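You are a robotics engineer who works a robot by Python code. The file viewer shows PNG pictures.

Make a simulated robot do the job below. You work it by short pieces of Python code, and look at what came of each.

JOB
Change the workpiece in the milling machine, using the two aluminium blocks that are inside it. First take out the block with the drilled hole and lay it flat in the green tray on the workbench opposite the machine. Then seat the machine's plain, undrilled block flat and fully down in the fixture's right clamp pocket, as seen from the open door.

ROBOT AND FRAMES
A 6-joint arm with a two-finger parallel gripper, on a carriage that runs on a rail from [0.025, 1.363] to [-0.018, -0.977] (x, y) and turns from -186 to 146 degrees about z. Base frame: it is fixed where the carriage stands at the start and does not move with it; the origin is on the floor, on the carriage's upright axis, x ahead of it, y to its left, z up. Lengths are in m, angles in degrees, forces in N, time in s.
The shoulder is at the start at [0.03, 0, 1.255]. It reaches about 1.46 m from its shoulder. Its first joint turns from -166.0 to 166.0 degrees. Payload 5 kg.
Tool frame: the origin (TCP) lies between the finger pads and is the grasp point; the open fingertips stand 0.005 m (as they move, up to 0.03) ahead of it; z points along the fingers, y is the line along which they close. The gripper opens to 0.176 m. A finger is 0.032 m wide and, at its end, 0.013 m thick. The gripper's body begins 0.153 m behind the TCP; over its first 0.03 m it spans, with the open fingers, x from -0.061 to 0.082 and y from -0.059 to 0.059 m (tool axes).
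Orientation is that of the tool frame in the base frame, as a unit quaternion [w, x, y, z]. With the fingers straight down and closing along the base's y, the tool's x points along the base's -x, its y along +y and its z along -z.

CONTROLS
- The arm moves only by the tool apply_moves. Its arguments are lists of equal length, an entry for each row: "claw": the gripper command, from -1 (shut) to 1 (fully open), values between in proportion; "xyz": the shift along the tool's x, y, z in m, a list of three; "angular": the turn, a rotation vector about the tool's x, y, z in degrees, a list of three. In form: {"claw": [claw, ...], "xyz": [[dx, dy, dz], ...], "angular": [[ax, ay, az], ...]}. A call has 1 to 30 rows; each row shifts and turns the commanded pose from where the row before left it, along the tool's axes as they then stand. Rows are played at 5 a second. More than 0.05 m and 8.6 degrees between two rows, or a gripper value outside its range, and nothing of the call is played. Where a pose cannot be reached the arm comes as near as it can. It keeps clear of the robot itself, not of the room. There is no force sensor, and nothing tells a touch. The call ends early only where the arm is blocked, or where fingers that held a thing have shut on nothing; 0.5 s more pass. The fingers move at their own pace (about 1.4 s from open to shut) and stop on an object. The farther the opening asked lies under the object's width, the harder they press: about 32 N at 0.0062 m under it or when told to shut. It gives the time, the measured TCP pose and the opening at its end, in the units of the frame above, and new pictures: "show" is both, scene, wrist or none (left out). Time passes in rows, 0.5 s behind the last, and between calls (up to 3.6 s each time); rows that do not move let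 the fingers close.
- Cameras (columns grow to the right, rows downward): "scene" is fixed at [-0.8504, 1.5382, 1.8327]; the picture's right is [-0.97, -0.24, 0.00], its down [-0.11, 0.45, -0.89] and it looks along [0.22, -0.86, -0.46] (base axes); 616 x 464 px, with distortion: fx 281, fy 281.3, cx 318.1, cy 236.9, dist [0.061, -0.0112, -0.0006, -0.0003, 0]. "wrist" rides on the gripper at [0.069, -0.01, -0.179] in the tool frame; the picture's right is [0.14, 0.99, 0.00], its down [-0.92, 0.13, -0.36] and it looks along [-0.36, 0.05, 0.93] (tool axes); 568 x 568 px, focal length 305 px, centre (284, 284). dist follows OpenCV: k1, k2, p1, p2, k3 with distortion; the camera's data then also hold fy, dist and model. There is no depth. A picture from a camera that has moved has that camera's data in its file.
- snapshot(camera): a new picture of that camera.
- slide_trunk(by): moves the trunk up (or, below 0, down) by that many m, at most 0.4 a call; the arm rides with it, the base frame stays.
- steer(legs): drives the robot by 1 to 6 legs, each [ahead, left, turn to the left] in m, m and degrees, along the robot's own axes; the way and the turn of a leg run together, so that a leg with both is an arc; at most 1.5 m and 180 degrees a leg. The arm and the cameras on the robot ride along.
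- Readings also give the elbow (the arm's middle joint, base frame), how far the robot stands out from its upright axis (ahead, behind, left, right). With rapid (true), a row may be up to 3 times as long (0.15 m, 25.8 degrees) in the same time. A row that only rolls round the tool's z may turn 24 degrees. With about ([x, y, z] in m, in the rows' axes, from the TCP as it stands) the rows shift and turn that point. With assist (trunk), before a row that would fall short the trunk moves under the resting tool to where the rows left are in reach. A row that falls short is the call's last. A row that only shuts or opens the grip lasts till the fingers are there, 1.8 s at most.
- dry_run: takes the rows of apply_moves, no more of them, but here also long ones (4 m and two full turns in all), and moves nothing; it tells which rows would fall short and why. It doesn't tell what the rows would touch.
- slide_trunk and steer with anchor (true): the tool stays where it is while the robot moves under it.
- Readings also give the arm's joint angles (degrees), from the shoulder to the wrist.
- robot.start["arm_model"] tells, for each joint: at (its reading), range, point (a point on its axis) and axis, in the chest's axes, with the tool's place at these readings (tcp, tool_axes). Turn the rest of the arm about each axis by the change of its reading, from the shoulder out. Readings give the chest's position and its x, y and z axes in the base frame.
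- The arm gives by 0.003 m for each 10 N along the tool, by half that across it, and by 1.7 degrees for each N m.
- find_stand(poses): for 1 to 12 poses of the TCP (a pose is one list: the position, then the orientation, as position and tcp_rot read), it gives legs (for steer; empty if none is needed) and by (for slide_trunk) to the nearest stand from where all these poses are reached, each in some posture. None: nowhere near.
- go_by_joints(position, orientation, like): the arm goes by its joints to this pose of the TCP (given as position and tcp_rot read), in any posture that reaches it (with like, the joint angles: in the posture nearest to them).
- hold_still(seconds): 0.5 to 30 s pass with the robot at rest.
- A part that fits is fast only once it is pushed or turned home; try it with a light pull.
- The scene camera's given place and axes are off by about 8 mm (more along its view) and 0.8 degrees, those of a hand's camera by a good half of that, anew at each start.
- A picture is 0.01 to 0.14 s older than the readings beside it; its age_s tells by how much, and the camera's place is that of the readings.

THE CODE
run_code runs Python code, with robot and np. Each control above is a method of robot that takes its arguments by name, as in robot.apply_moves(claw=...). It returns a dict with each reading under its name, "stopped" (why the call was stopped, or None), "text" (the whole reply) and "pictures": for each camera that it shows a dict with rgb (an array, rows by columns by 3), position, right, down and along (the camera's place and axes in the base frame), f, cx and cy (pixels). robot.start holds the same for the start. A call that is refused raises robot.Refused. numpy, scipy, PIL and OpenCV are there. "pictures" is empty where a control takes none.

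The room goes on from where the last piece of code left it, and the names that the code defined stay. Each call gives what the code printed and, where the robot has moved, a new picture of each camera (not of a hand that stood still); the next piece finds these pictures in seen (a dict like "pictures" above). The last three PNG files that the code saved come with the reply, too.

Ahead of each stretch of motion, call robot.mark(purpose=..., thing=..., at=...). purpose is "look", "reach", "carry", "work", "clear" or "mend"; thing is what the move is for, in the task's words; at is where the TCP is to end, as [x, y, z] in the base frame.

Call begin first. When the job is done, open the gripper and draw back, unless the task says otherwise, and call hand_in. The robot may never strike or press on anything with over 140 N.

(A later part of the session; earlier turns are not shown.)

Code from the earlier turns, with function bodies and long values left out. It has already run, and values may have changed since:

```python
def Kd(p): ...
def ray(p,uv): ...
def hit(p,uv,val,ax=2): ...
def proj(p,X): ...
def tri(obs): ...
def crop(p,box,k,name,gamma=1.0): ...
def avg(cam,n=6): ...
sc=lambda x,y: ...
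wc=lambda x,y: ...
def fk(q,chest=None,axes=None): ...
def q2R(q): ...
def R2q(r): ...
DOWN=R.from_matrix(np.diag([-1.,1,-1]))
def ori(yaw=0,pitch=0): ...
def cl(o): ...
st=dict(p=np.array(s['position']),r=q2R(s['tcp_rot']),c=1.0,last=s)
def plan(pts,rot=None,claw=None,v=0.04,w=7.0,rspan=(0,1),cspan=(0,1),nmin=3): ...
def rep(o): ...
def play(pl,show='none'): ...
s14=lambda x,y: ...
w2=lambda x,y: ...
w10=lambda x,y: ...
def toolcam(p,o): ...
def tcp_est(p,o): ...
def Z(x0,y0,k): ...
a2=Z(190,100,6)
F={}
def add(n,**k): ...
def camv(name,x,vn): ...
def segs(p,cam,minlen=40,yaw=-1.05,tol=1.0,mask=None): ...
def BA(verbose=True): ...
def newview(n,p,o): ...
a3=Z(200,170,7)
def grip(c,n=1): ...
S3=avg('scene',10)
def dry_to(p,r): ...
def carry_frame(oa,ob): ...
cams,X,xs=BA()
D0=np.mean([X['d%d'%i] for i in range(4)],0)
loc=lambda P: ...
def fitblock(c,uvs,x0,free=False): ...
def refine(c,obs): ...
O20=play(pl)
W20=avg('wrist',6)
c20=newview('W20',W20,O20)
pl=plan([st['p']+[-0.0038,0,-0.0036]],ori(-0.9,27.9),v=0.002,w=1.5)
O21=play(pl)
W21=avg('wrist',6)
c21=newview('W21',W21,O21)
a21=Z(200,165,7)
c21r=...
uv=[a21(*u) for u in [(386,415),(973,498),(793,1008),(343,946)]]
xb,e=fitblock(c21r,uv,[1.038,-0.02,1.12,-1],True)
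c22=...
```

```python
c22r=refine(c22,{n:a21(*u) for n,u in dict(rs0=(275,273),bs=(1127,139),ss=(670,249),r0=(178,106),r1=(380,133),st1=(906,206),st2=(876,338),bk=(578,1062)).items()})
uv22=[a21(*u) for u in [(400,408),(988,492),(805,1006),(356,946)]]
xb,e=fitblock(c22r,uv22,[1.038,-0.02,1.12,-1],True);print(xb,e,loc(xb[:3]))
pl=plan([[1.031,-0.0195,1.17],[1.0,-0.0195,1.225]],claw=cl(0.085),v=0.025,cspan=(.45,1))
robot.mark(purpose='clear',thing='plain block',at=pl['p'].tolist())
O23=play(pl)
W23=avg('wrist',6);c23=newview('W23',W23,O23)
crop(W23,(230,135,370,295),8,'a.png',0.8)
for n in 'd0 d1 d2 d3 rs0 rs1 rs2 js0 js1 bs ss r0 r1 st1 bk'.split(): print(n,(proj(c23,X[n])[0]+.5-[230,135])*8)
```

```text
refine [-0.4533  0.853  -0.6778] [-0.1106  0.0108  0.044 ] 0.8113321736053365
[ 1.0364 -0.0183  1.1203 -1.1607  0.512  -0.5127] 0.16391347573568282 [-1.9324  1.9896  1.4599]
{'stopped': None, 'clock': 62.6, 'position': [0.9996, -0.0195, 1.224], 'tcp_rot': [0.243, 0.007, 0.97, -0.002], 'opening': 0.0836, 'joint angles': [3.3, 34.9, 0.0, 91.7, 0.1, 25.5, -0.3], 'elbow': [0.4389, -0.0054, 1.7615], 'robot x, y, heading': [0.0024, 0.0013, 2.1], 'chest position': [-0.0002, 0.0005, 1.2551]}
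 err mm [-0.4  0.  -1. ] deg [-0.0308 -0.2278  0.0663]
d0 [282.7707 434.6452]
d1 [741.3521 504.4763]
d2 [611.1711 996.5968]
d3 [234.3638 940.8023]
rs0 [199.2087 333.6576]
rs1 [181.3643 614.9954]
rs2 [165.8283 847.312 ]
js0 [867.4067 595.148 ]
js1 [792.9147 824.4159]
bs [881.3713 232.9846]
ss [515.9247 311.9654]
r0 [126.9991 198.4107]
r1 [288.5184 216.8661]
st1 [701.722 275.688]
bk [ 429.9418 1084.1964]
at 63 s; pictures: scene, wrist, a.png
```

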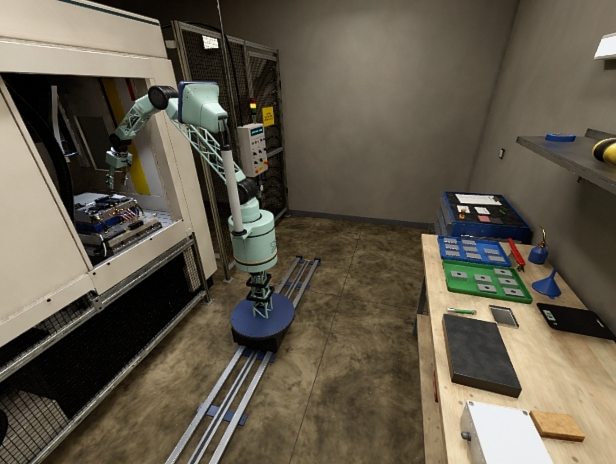

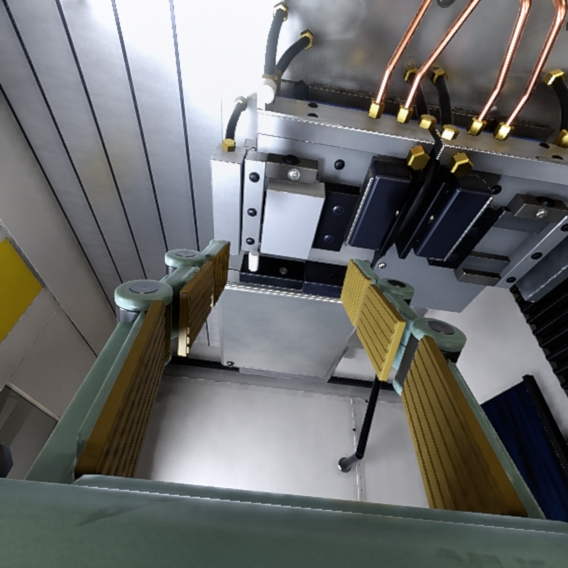

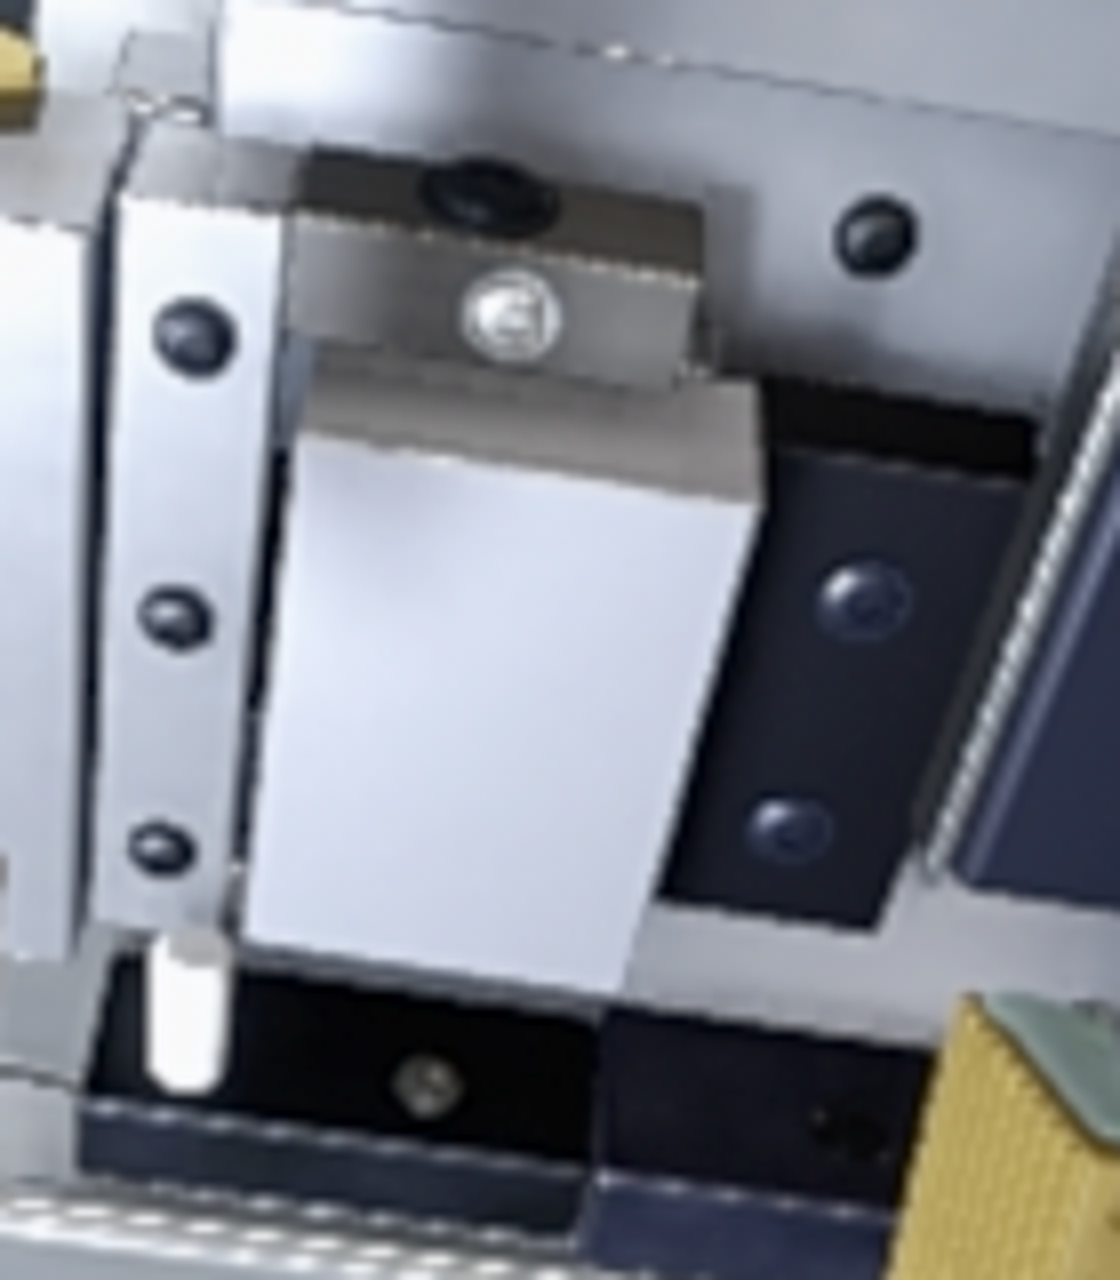

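```python
a23=Z(230,135,8)
c23r=refine(c23,{n:a23(*u) for n,u in dict(rs0=(195,338),rs1=(177,618),rs2=(162,849),js0=(864,600),js1=(789,829),bs=(876,236),ss=(511,316),r0=(121,200),r1=(283,217),st1=(698,279),st2=(674,388),bk=(427,1086)).items()})
uv23=[a23(*u) for u in [(299,434),(760,505),(624,997),(243,941)]]
print(loc([tri([(c22r,a),(c23r,b)])[0] for a,b in zip(uv22,uv23)]))
xb,e=fitblock(c23r,uv23,[1.038,-0.02,1.12,-1],True);print(xb,e,loc(xb[:3]))
print(loc([hit(c23r,u,D0[2]) for u in uv23]),loc([hit(c22r,u,D0[2]) for u in uv22]))
for v in ('W2','W3'):
    xb,e=fitblock(cams[v],[F['d%d'%i][v] for i in range(4)],[1.038,-0.02,1.12,-1],True);print('drilled',v,xb,loc(xb[:3]))
print('low corner plain',loc(tri([(c22r,a21(975,320)),(c23r,a23(757,383))])[0]),'drilled',loc(tri([(cams['W3'],a3(951,262)),(cams['W2'],a2(808,492))])[0]))
```

```text
refine [-0.1089  0.5228 -0.4606] [-0.019   0.0138  0.0085] 0.3344166581271679
[[-40.0562 -22.8277   2.3909]
 [-39.5549  27.1502   1.3127]
 [ 36.3867  27.0981   0.6858]
 [ 35.5406 -23.2616   1.4733]]
[ 1.0367 -0.0183  1.1199 -1.1965  0.3793 -0.36  ] 0.10719369839091542 [-1.6004  2.0404  1.0519]
[[-38.5213 -22.8927   0.    ]
 [-38.7099  27.3603   0.    ]
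 [ 37.0579  27.1862   0.    ]
 [ 36.9639 -23.3071   0.    ]] [[-38.1474 -23.0729   0.    ]
 [-38.5136  27.5177   0.    ]
 [ 37.2872  27.31     0.    ]
 [ 37.4972 -23.4134   0.    ]]
drilled W2 [ 1.0391 -0.0203  1.1174 -0.8659 -0.7102  0.3664] [ 0.8357  0.0345 -1.4337]
drilled W3 [ 1.0381 -0.0204  1.1192 -0.8787  0.3998 -0.0565] [-0.1934 -0.0477  0.3182]
low corner plain [-39.4315  27.2443 -23.2989] drilled [-38.7753  24.7802 -22.8666]
at 63 s; pictures: none, as the robot has not moved
```

```python
pl=plan([[0.85,-0.01,1.25],[0.58,0.0,1.26]],claw=1.0,v=0.045,cspan=(0,.7))
d=robot.dry_run(**pl['rows'])['text'];print(d)
if d.startswith('every'):
    robot.mark(purpose='clear',thing='plain block',at=pl['p'].tolist())
    O24=play(pl)
    W24=avg('wrist',6);c24=newview('W24',W24,O24)
    crop(W24,(205,320,315,410),12,'a.png',0.9)
    for n in 'd0 d1 d2 d3 rs0 rs1 rs2 bs ss h0 h1'.split(): print(n,(proj(c24,X[n])[0]+.5-[205,320])*12)
    SE=avg('scene',6);crop(np.hstack([S3['rgb'][185:345,415:616],SE['rgb'][185:345,415:616]]),(0,0,402,160),4,'b.png')
```

```text
every row is in reach
{'stopped': None, 'clock': 65.5, 'position': [0.5794, -0.0, 1.261], 'tcp_rot': [0.245, 0.009, 0.97, -0.003], 'opening': 0.1762, 'joint angles': [1.7, 2.4, 0.0, 140.5, -5.1, 8.8, 6.3], 'elbow': [0.102, 0.0021, 1.9018], 'robot x, y, heading': [0.0023, 0.0013, 2.1], 'chest position': [0.0, 0.0006, 1.2551]}
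 err mm [-0.6 -0.   1. ] deg [-0.0885 -0.4496 -0.1833]
d0 [463.6451 517.6809]
d1 [765.135  554.3089]
d2 [727.4145 735.8612]
d3 [452.3182 702.1058]
rs0 [412.1473 418.5039]
rs1 [408.6619 518.9194]
rs2 [404.8925 610.6777]
bs [870.914 334.94 ]
ss [618.5294 422.7955]
h0 [716.1909  69.1588]
h1 [699.6799 190.1518]
at 65 s; pictures: scene, wrist, a.png, b.png
```

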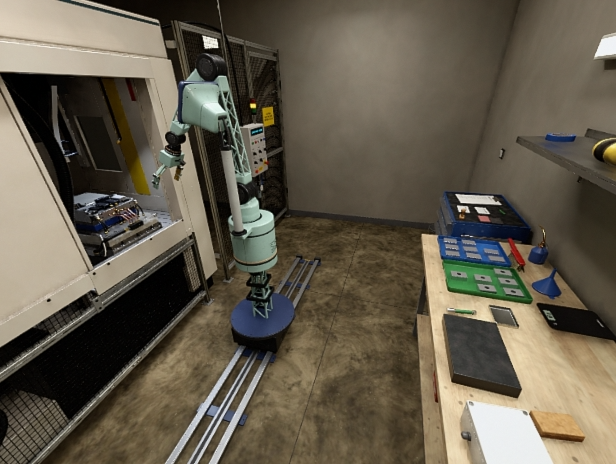

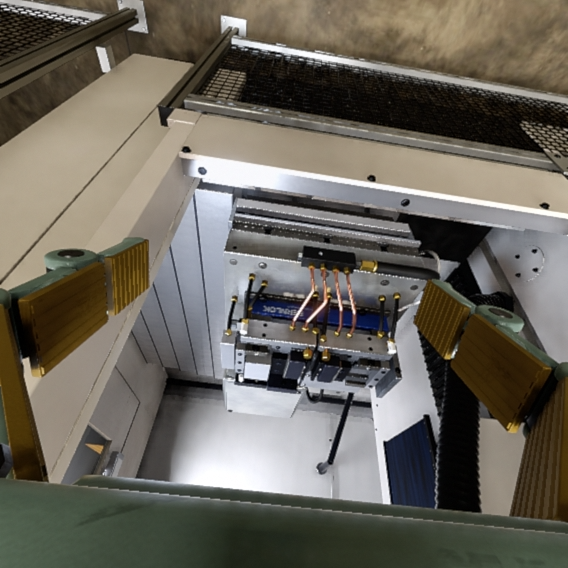

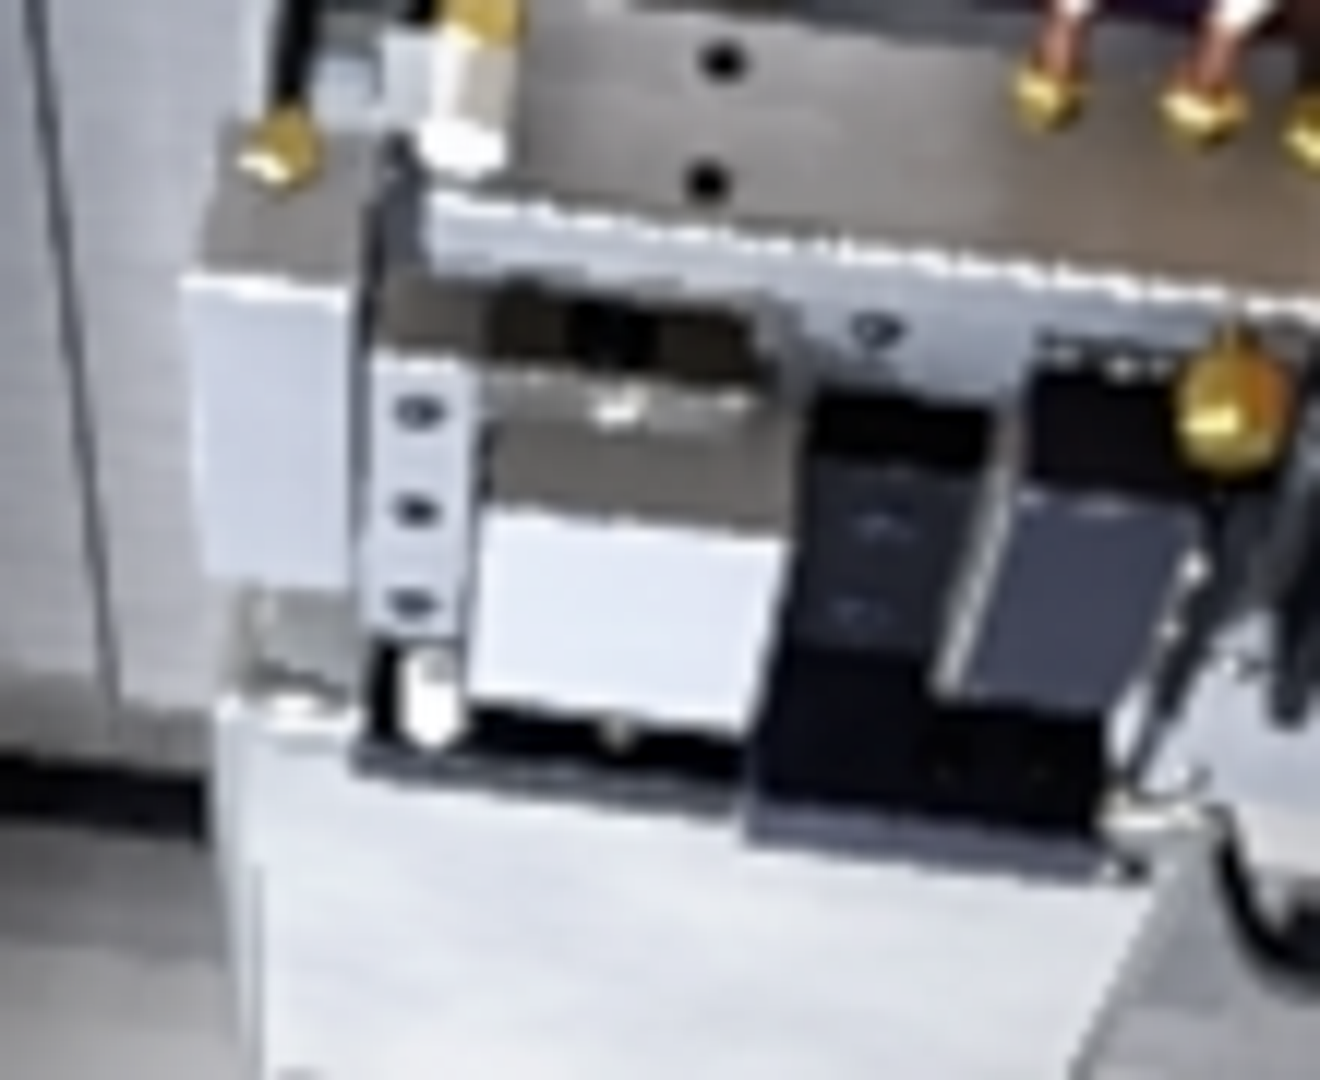

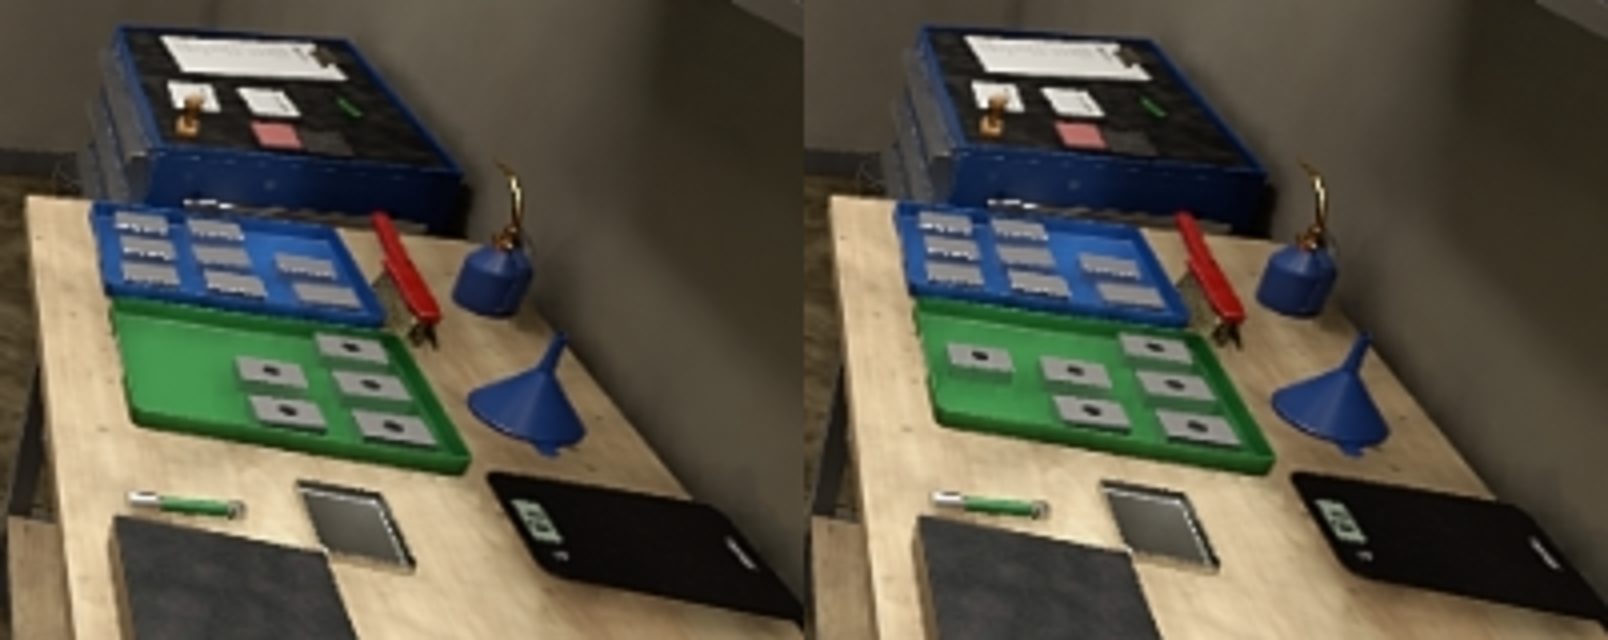

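Request:
hand_in()

```text
Handed in.
```

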